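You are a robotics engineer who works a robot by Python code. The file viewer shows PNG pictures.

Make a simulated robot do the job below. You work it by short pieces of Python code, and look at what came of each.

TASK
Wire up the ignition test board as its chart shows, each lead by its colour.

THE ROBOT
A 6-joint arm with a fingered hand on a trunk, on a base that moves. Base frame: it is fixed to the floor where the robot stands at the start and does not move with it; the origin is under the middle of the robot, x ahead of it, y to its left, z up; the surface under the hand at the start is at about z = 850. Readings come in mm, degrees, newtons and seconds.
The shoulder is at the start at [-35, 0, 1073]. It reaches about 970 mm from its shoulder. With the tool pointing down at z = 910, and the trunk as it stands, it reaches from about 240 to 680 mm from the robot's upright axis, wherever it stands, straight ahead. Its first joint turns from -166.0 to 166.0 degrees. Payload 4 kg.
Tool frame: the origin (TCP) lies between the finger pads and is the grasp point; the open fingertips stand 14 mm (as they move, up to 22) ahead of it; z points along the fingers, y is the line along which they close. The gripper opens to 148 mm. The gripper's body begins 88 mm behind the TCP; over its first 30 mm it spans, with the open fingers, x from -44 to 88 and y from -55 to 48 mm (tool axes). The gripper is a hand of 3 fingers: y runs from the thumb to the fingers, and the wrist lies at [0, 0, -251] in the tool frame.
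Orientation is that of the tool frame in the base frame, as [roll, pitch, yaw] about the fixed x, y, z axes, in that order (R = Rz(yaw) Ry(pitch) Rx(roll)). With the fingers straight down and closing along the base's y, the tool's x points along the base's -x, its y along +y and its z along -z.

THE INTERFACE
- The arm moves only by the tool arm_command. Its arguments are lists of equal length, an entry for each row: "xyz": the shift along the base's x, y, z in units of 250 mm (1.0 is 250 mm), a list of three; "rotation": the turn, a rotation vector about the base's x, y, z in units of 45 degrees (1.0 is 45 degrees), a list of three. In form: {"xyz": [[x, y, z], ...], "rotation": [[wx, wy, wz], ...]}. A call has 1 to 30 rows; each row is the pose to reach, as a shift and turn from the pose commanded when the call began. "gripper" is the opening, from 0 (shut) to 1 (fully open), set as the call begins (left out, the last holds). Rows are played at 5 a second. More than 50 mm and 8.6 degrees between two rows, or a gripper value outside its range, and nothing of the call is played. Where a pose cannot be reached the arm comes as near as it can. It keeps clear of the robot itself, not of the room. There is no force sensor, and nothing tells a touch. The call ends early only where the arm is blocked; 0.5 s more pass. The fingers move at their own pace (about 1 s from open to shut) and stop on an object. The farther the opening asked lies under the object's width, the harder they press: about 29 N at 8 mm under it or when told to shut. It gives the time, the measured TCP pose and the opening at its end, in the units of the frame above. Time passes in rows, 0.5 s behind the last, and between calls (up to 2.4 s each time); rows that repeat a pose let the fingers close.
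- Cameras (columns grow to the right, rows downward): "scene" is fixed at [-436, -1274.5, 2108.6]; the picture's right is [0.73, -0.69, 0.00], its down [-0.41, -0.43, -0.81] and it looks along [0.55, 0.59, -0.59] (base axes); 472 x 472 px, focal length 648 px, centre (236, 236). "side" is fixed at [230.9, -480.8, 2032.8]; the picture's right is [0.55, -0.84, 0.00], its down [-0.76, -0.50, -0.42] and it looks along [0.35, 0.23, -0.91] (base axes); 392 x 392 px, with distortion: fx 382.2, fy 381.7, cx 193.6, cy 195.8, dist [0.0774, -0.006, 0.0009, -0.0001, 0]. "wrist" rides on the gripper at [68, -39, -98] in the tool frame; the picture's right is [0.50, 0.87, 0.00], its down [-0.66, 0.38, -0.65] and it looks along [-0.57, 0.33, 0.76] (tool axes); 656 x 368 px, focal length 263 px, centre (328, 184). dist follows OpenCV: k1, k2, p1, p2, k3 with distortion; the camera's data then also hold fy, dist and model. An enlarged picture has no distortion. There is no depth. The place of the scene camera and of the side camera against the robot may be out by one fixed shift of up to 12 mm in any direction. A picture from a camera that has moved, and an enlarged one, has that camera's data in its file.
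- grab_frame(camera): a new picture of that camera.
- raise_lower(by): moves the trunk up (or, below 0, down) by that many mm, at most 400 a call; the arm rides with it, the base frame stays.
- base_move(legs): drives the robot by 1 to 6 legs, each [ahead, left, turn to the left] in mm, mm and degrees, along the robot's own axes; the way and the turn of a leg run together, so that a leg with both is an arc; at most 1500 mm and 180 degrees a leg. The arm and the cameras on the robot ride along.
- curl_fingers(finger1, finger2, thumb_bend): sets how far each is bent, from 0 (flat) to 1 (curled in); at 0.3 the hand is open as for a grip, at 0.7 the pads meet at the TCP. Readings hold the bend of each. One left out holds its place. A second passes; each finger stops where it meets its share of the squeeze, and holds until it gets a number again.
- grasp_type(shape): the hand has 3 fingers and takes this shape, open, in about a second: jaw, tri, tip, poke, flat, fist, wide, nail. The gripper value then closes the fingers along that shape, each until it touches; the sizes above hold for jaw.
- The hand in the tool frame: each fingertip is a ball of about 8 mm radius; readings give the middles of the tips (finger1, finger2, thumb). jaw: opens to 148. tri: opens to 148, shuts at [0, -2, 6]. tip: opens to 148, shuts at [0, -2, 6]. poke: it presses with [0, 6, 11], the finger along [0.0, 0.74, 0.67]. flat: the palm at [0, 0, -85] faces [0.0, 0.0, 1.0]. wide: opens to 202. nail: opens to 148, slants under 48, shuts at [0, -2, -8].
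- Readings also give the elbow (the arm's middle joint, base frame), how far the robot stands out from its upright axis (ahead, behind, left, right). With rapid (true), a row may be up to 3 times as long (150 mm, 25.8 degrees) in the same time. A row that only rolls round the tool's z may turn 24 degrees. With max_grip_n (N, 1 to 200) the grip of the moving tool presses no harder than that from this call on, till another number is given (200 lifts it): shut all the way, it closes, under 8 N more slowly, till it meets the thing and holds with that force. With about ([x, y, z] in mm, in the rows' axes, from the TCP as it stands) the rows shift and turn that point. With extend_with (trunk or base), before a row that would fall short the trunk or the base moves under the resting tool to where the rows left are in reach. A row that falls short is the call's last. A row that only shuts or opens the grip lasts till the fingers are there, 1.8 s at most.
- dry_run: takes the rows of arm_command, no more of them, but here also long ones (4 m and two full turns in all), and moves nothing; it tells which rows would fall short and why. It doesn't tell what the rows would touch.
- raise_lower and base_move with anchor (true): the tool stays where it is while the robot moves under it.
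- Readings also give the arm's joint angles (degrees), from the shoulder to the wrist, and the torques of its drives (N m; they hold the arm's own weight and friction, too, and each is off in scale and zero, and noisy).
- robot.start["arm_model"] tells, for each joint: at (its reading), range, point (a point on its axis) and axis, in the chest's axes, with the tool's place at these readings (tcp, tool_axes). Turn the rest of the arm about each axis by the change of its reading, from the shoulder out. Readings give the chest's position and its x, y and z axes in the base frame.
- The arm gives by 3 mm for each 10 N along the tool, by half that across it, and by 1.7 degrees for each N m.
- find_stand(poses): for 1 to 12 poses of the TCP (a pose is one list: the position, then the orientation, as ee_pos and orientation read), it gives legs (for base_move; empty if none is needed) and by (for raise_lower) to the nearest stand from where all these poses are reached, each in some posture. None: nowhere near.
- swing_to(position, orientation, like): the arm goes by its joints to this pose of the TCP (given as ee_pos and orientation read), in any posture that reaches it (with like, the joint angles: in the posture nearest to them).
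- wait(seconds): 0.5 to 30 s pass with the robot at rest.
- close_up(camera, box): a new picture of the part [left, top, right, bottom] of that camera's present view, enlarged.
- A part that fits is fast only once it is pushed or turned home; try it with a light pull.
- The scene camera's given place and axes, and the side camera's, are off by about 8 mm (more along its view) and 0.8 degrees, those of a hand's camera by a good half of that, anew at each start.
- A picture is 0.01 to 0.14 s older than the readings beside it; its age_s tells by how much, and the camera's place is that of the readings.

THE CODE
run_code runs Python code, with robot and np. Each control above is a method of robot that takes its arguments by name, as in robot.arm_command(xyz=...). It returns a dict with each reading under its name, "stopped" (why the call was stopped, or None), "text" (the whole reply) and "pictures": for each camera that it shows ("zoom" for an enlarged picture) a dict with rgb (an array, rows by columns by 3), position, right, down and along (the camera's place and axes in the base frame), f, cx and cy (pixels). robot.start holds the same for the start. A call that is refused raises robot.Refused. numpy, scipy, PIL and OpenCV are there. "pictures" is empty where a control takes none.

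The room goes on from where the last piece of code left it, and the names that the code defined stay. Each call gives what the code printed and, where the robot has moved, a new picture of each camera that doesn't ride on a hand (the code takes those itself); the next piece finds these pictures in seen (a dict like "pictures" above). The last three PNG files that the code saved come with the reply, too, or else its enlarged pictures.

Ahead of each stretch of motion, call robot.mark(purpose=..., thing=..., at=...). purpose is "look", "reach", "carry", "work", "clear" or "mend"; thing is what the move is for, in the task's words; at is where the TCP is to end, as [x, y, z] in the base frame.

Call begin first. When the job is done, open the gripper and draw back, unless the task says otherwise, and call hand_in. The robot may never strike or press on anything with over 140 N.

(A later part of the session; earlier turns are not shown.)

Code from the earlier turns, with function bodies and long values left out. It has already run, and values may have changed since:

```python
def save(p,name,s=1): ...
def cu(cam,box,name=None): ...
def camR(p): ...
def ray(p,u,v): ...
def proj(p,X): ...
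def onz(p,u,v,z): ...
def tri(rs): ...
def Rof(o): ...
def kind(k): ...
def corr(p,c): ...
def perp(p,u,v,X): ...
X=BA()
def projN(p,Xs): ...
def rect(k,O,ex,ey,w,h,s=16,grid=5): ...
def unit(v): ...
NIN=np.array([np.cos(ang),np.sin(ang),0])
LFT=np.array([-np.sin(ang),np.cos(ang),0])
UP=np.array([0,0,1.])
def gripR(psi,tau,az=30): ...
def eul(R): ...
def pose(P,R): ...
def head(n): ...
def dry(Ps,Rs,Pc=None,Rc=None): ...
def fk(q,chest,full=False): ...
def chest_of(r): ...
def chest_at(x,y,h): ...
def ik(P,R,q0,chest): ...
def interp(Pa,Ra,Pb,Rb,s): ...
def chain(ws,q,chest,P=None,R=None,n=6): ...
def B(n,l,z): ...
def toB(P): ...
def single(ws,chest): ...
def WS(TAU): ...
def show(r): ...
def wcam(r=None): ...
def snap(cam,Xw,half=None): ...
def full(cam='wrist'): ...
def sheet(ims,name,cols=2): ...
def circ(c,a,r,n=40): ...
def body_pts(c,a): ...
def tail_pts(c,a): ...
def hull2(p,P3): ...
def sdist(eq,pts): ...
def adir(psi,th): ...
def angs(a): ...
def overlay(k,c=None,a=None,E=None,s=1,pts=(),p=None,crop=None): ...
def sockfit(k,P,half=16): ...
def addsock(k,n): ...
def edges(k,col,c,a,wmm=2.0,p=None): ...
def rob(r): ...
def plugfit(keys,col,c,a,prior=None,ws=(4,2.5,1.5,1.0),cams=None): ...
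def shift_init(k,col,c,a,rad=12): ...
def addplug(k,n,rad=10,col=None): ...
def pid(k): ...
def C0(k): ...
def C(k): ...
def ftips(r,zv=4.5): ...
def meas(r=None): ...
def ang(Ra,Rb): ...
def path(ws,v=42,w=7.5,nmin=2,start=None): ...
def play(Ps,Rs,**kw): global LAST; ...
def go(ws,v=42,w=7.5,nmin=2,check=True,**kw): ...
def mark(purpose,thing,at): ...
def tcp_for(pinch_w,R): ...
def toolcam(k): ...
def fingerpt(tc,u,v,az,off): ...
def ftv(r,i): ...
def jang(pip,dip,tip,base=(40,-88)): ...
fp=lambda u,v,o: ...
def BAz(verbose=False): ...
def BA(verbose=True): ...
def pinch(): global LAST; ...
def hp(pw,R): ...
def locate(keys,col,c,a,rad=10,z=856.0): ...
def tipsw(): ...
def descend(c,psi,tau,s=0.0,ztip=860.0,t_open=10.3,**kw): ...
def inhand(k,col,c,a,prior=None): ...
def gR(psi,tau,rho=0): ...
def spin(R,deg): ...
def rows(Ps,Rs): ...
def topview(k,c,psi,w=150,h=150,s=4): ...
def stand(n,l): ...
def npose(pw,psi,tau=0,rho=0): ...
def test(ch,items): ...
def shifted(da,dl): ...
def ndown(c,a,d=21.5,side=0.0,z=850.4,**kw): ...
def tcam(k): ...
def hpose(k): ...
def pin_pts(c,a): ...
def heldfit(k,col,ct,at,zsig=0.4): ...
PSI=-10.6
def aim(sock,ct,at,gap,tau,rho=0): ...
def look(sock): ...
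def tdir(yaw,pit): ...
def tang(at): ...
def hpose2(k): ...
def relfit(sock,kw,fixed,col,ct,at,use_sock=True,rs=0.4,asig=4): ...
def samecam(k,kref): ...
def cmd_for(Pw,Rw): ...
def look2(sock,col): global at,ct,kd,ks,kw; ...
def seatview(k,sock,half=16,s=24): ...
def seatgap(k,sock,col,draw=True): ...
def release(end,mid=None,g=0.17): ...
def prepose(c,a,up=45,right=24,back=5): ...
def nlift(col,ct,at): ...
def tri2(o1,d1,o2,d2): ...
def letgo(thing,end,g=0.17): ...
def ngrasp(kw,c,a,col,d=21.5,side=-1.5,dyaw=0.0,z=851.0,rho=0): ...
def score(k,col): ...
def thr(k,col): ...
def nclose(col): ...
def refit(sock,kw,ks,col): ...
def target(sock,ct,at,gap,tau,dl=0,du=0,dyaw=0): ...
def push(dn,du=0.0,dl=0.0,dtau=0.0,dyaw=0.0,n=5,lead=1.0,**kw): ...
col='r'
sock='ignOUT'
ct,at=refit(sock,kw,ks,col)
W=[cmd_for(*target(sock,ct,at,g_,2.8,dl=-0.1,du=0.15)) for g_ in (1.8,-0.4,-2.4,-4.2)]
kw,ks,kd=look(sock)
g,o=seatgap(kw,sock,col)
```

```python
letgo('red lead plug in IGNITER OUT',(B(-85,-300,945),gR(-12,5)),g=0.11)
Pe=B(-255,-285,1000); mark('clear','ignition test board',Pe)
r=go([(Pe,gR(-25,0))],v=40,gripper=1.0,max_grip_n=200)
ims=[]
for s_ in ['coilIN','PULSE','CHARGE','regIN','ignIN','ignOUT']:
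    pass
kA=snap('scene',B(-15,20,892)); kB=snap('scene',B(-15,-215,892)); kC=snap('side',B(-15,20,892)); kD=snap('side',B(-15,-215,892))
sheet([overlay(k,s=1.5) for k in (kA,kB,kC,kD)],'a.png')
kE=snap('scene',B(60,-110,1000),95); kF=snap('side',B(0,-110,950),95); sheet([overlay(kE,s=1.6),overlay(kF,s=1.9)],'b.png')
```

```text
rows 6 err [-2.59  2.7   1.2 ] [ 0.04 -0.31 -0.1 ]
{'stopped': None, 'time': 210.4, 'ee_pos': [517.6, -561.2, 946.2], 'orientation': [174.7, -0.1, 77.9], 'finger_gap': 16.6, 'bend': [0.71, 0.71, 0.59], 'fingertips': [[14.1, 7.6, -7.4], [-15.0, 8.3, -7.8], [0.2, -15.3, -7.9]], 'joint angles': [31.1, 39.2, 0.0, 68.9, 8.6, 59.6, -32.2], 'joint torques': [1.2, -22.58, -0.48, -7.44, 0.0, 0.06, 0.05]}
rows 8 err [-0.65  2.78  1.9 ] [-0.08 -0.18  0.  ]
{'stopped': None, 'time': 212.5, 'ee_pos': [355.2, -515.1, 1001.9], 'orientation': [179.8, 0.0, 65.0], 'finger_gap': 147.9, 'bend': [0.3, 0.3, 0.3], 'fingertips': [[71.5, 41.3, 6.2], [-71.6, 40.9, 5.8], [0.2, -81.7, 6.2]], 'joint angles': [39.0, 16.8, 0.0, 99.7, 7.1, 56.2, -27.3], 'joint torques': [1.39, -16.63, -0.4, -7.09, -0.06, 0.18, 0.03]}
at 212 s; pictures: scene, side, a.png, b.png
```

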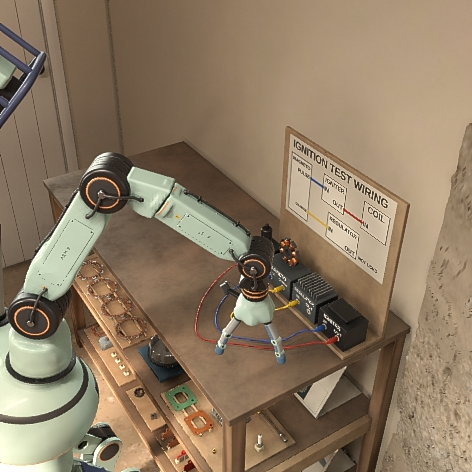

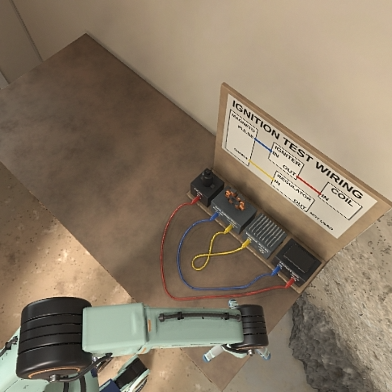

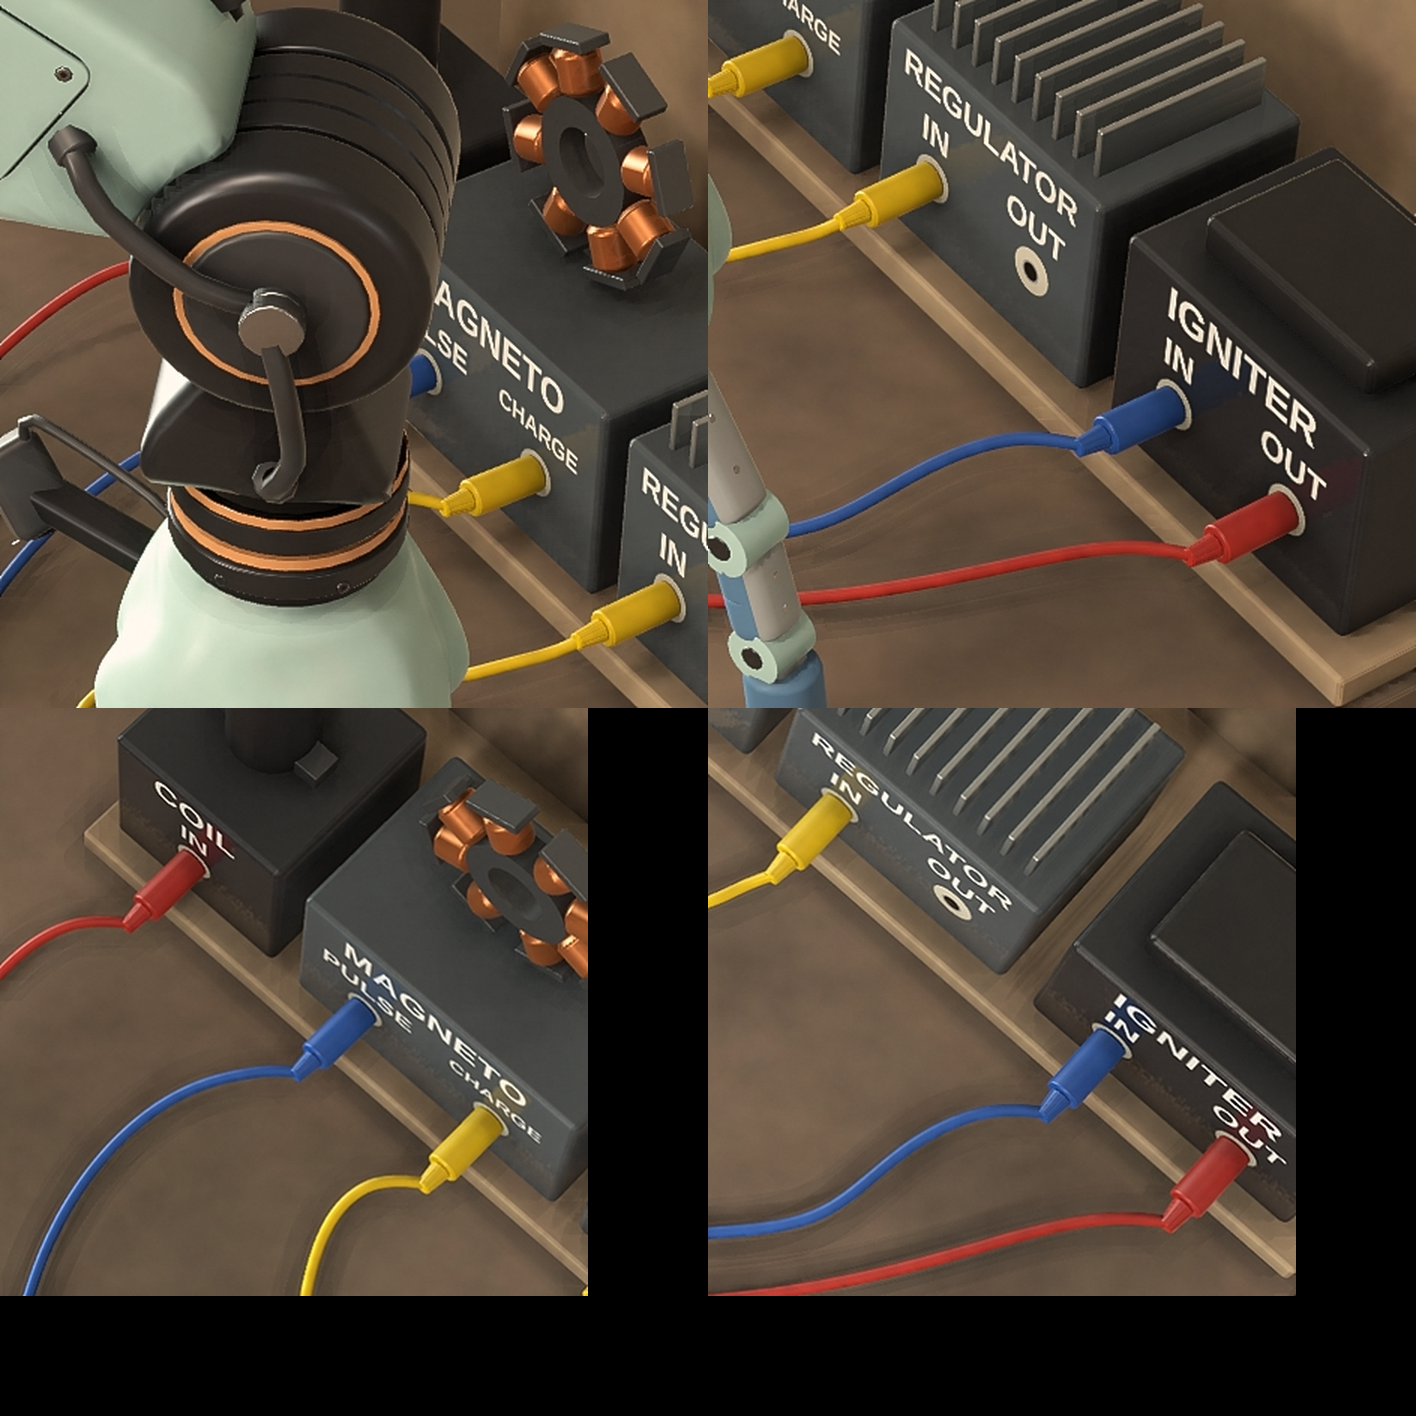

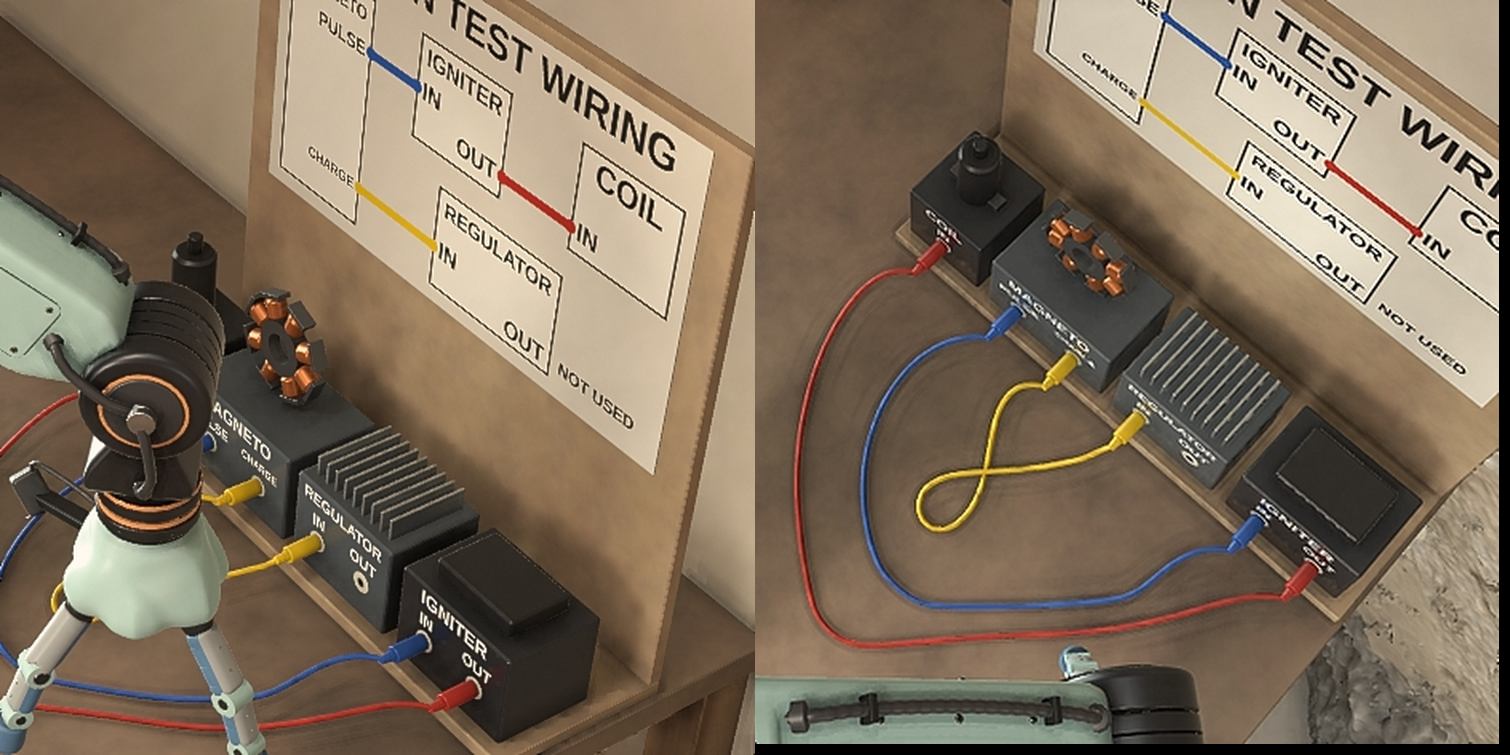

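```python
for s_,cl in [('coilIN','r'),('PULSE','b'),('CHARGE','y'),('regIN','y'),('ignIN','b'),('ignOUT','r')]:
    out=[]
    for k in ([kC] if s_ in('coilIN','PULSE') else [kC,kA] if s_=='CHARGE' else [kD,kB]):
        Xs=X[s_]
        c_,a_,info=plugfit([k],cl,Xs-12.6*NIN,NIN,ws=(2,1.5,1.0),prior=lambda x:[((x[:3]+13*adir(*x[3:])-Xs)@LFT)/0.5,((x[:3]+13*adir(*x[3:])-Xs)@UP)/0.1,(x[3]-PSI)/3,x[4]/1.5])
        out.append((k,round(float(-(c_+13*a_-Xs)@NIN),2),np.round([angs(a_)[0]-PSI,angs(a_)[1]],1).tolist(),info[k]))
    print(s_,out)
```

```text
coilIN [('sd_252', -1.13, [0.6, 0.3], (94, 0.06))]
PULSE [('sd_252', -0.56, [-0.8, 0.3], (94, 0.05))]
CHARGE [('sd_252', -0.99, [-0.3, 0.1], (93, 0.14)), ('sc_250', -0.8, [-2.9, 0.4], (93, 0.13))]
regIN [('sd_253', -0.85, [-0.3, 0.2], (94, 0.12)), ('sc_251', -0.72, [-0.7, 0.8], (93, 0.08))]
ignIN [('sd_253', -0.61, [-0.6, 0.4], (91, 0.05)), ('sc_251', -0.76, [-1.7, 0.6], (93, 0.17))]
ignOUT [('sd_253', -0.46, [-1.2, 0.5], (93, 0.11)), ('sc_251', -0.57, [-0.8, 0.6], (93, 0.17))]
at 212 s; pictures: none, as the robot has not moved
```

Request:
hand_in()

```text
Handed in.
```

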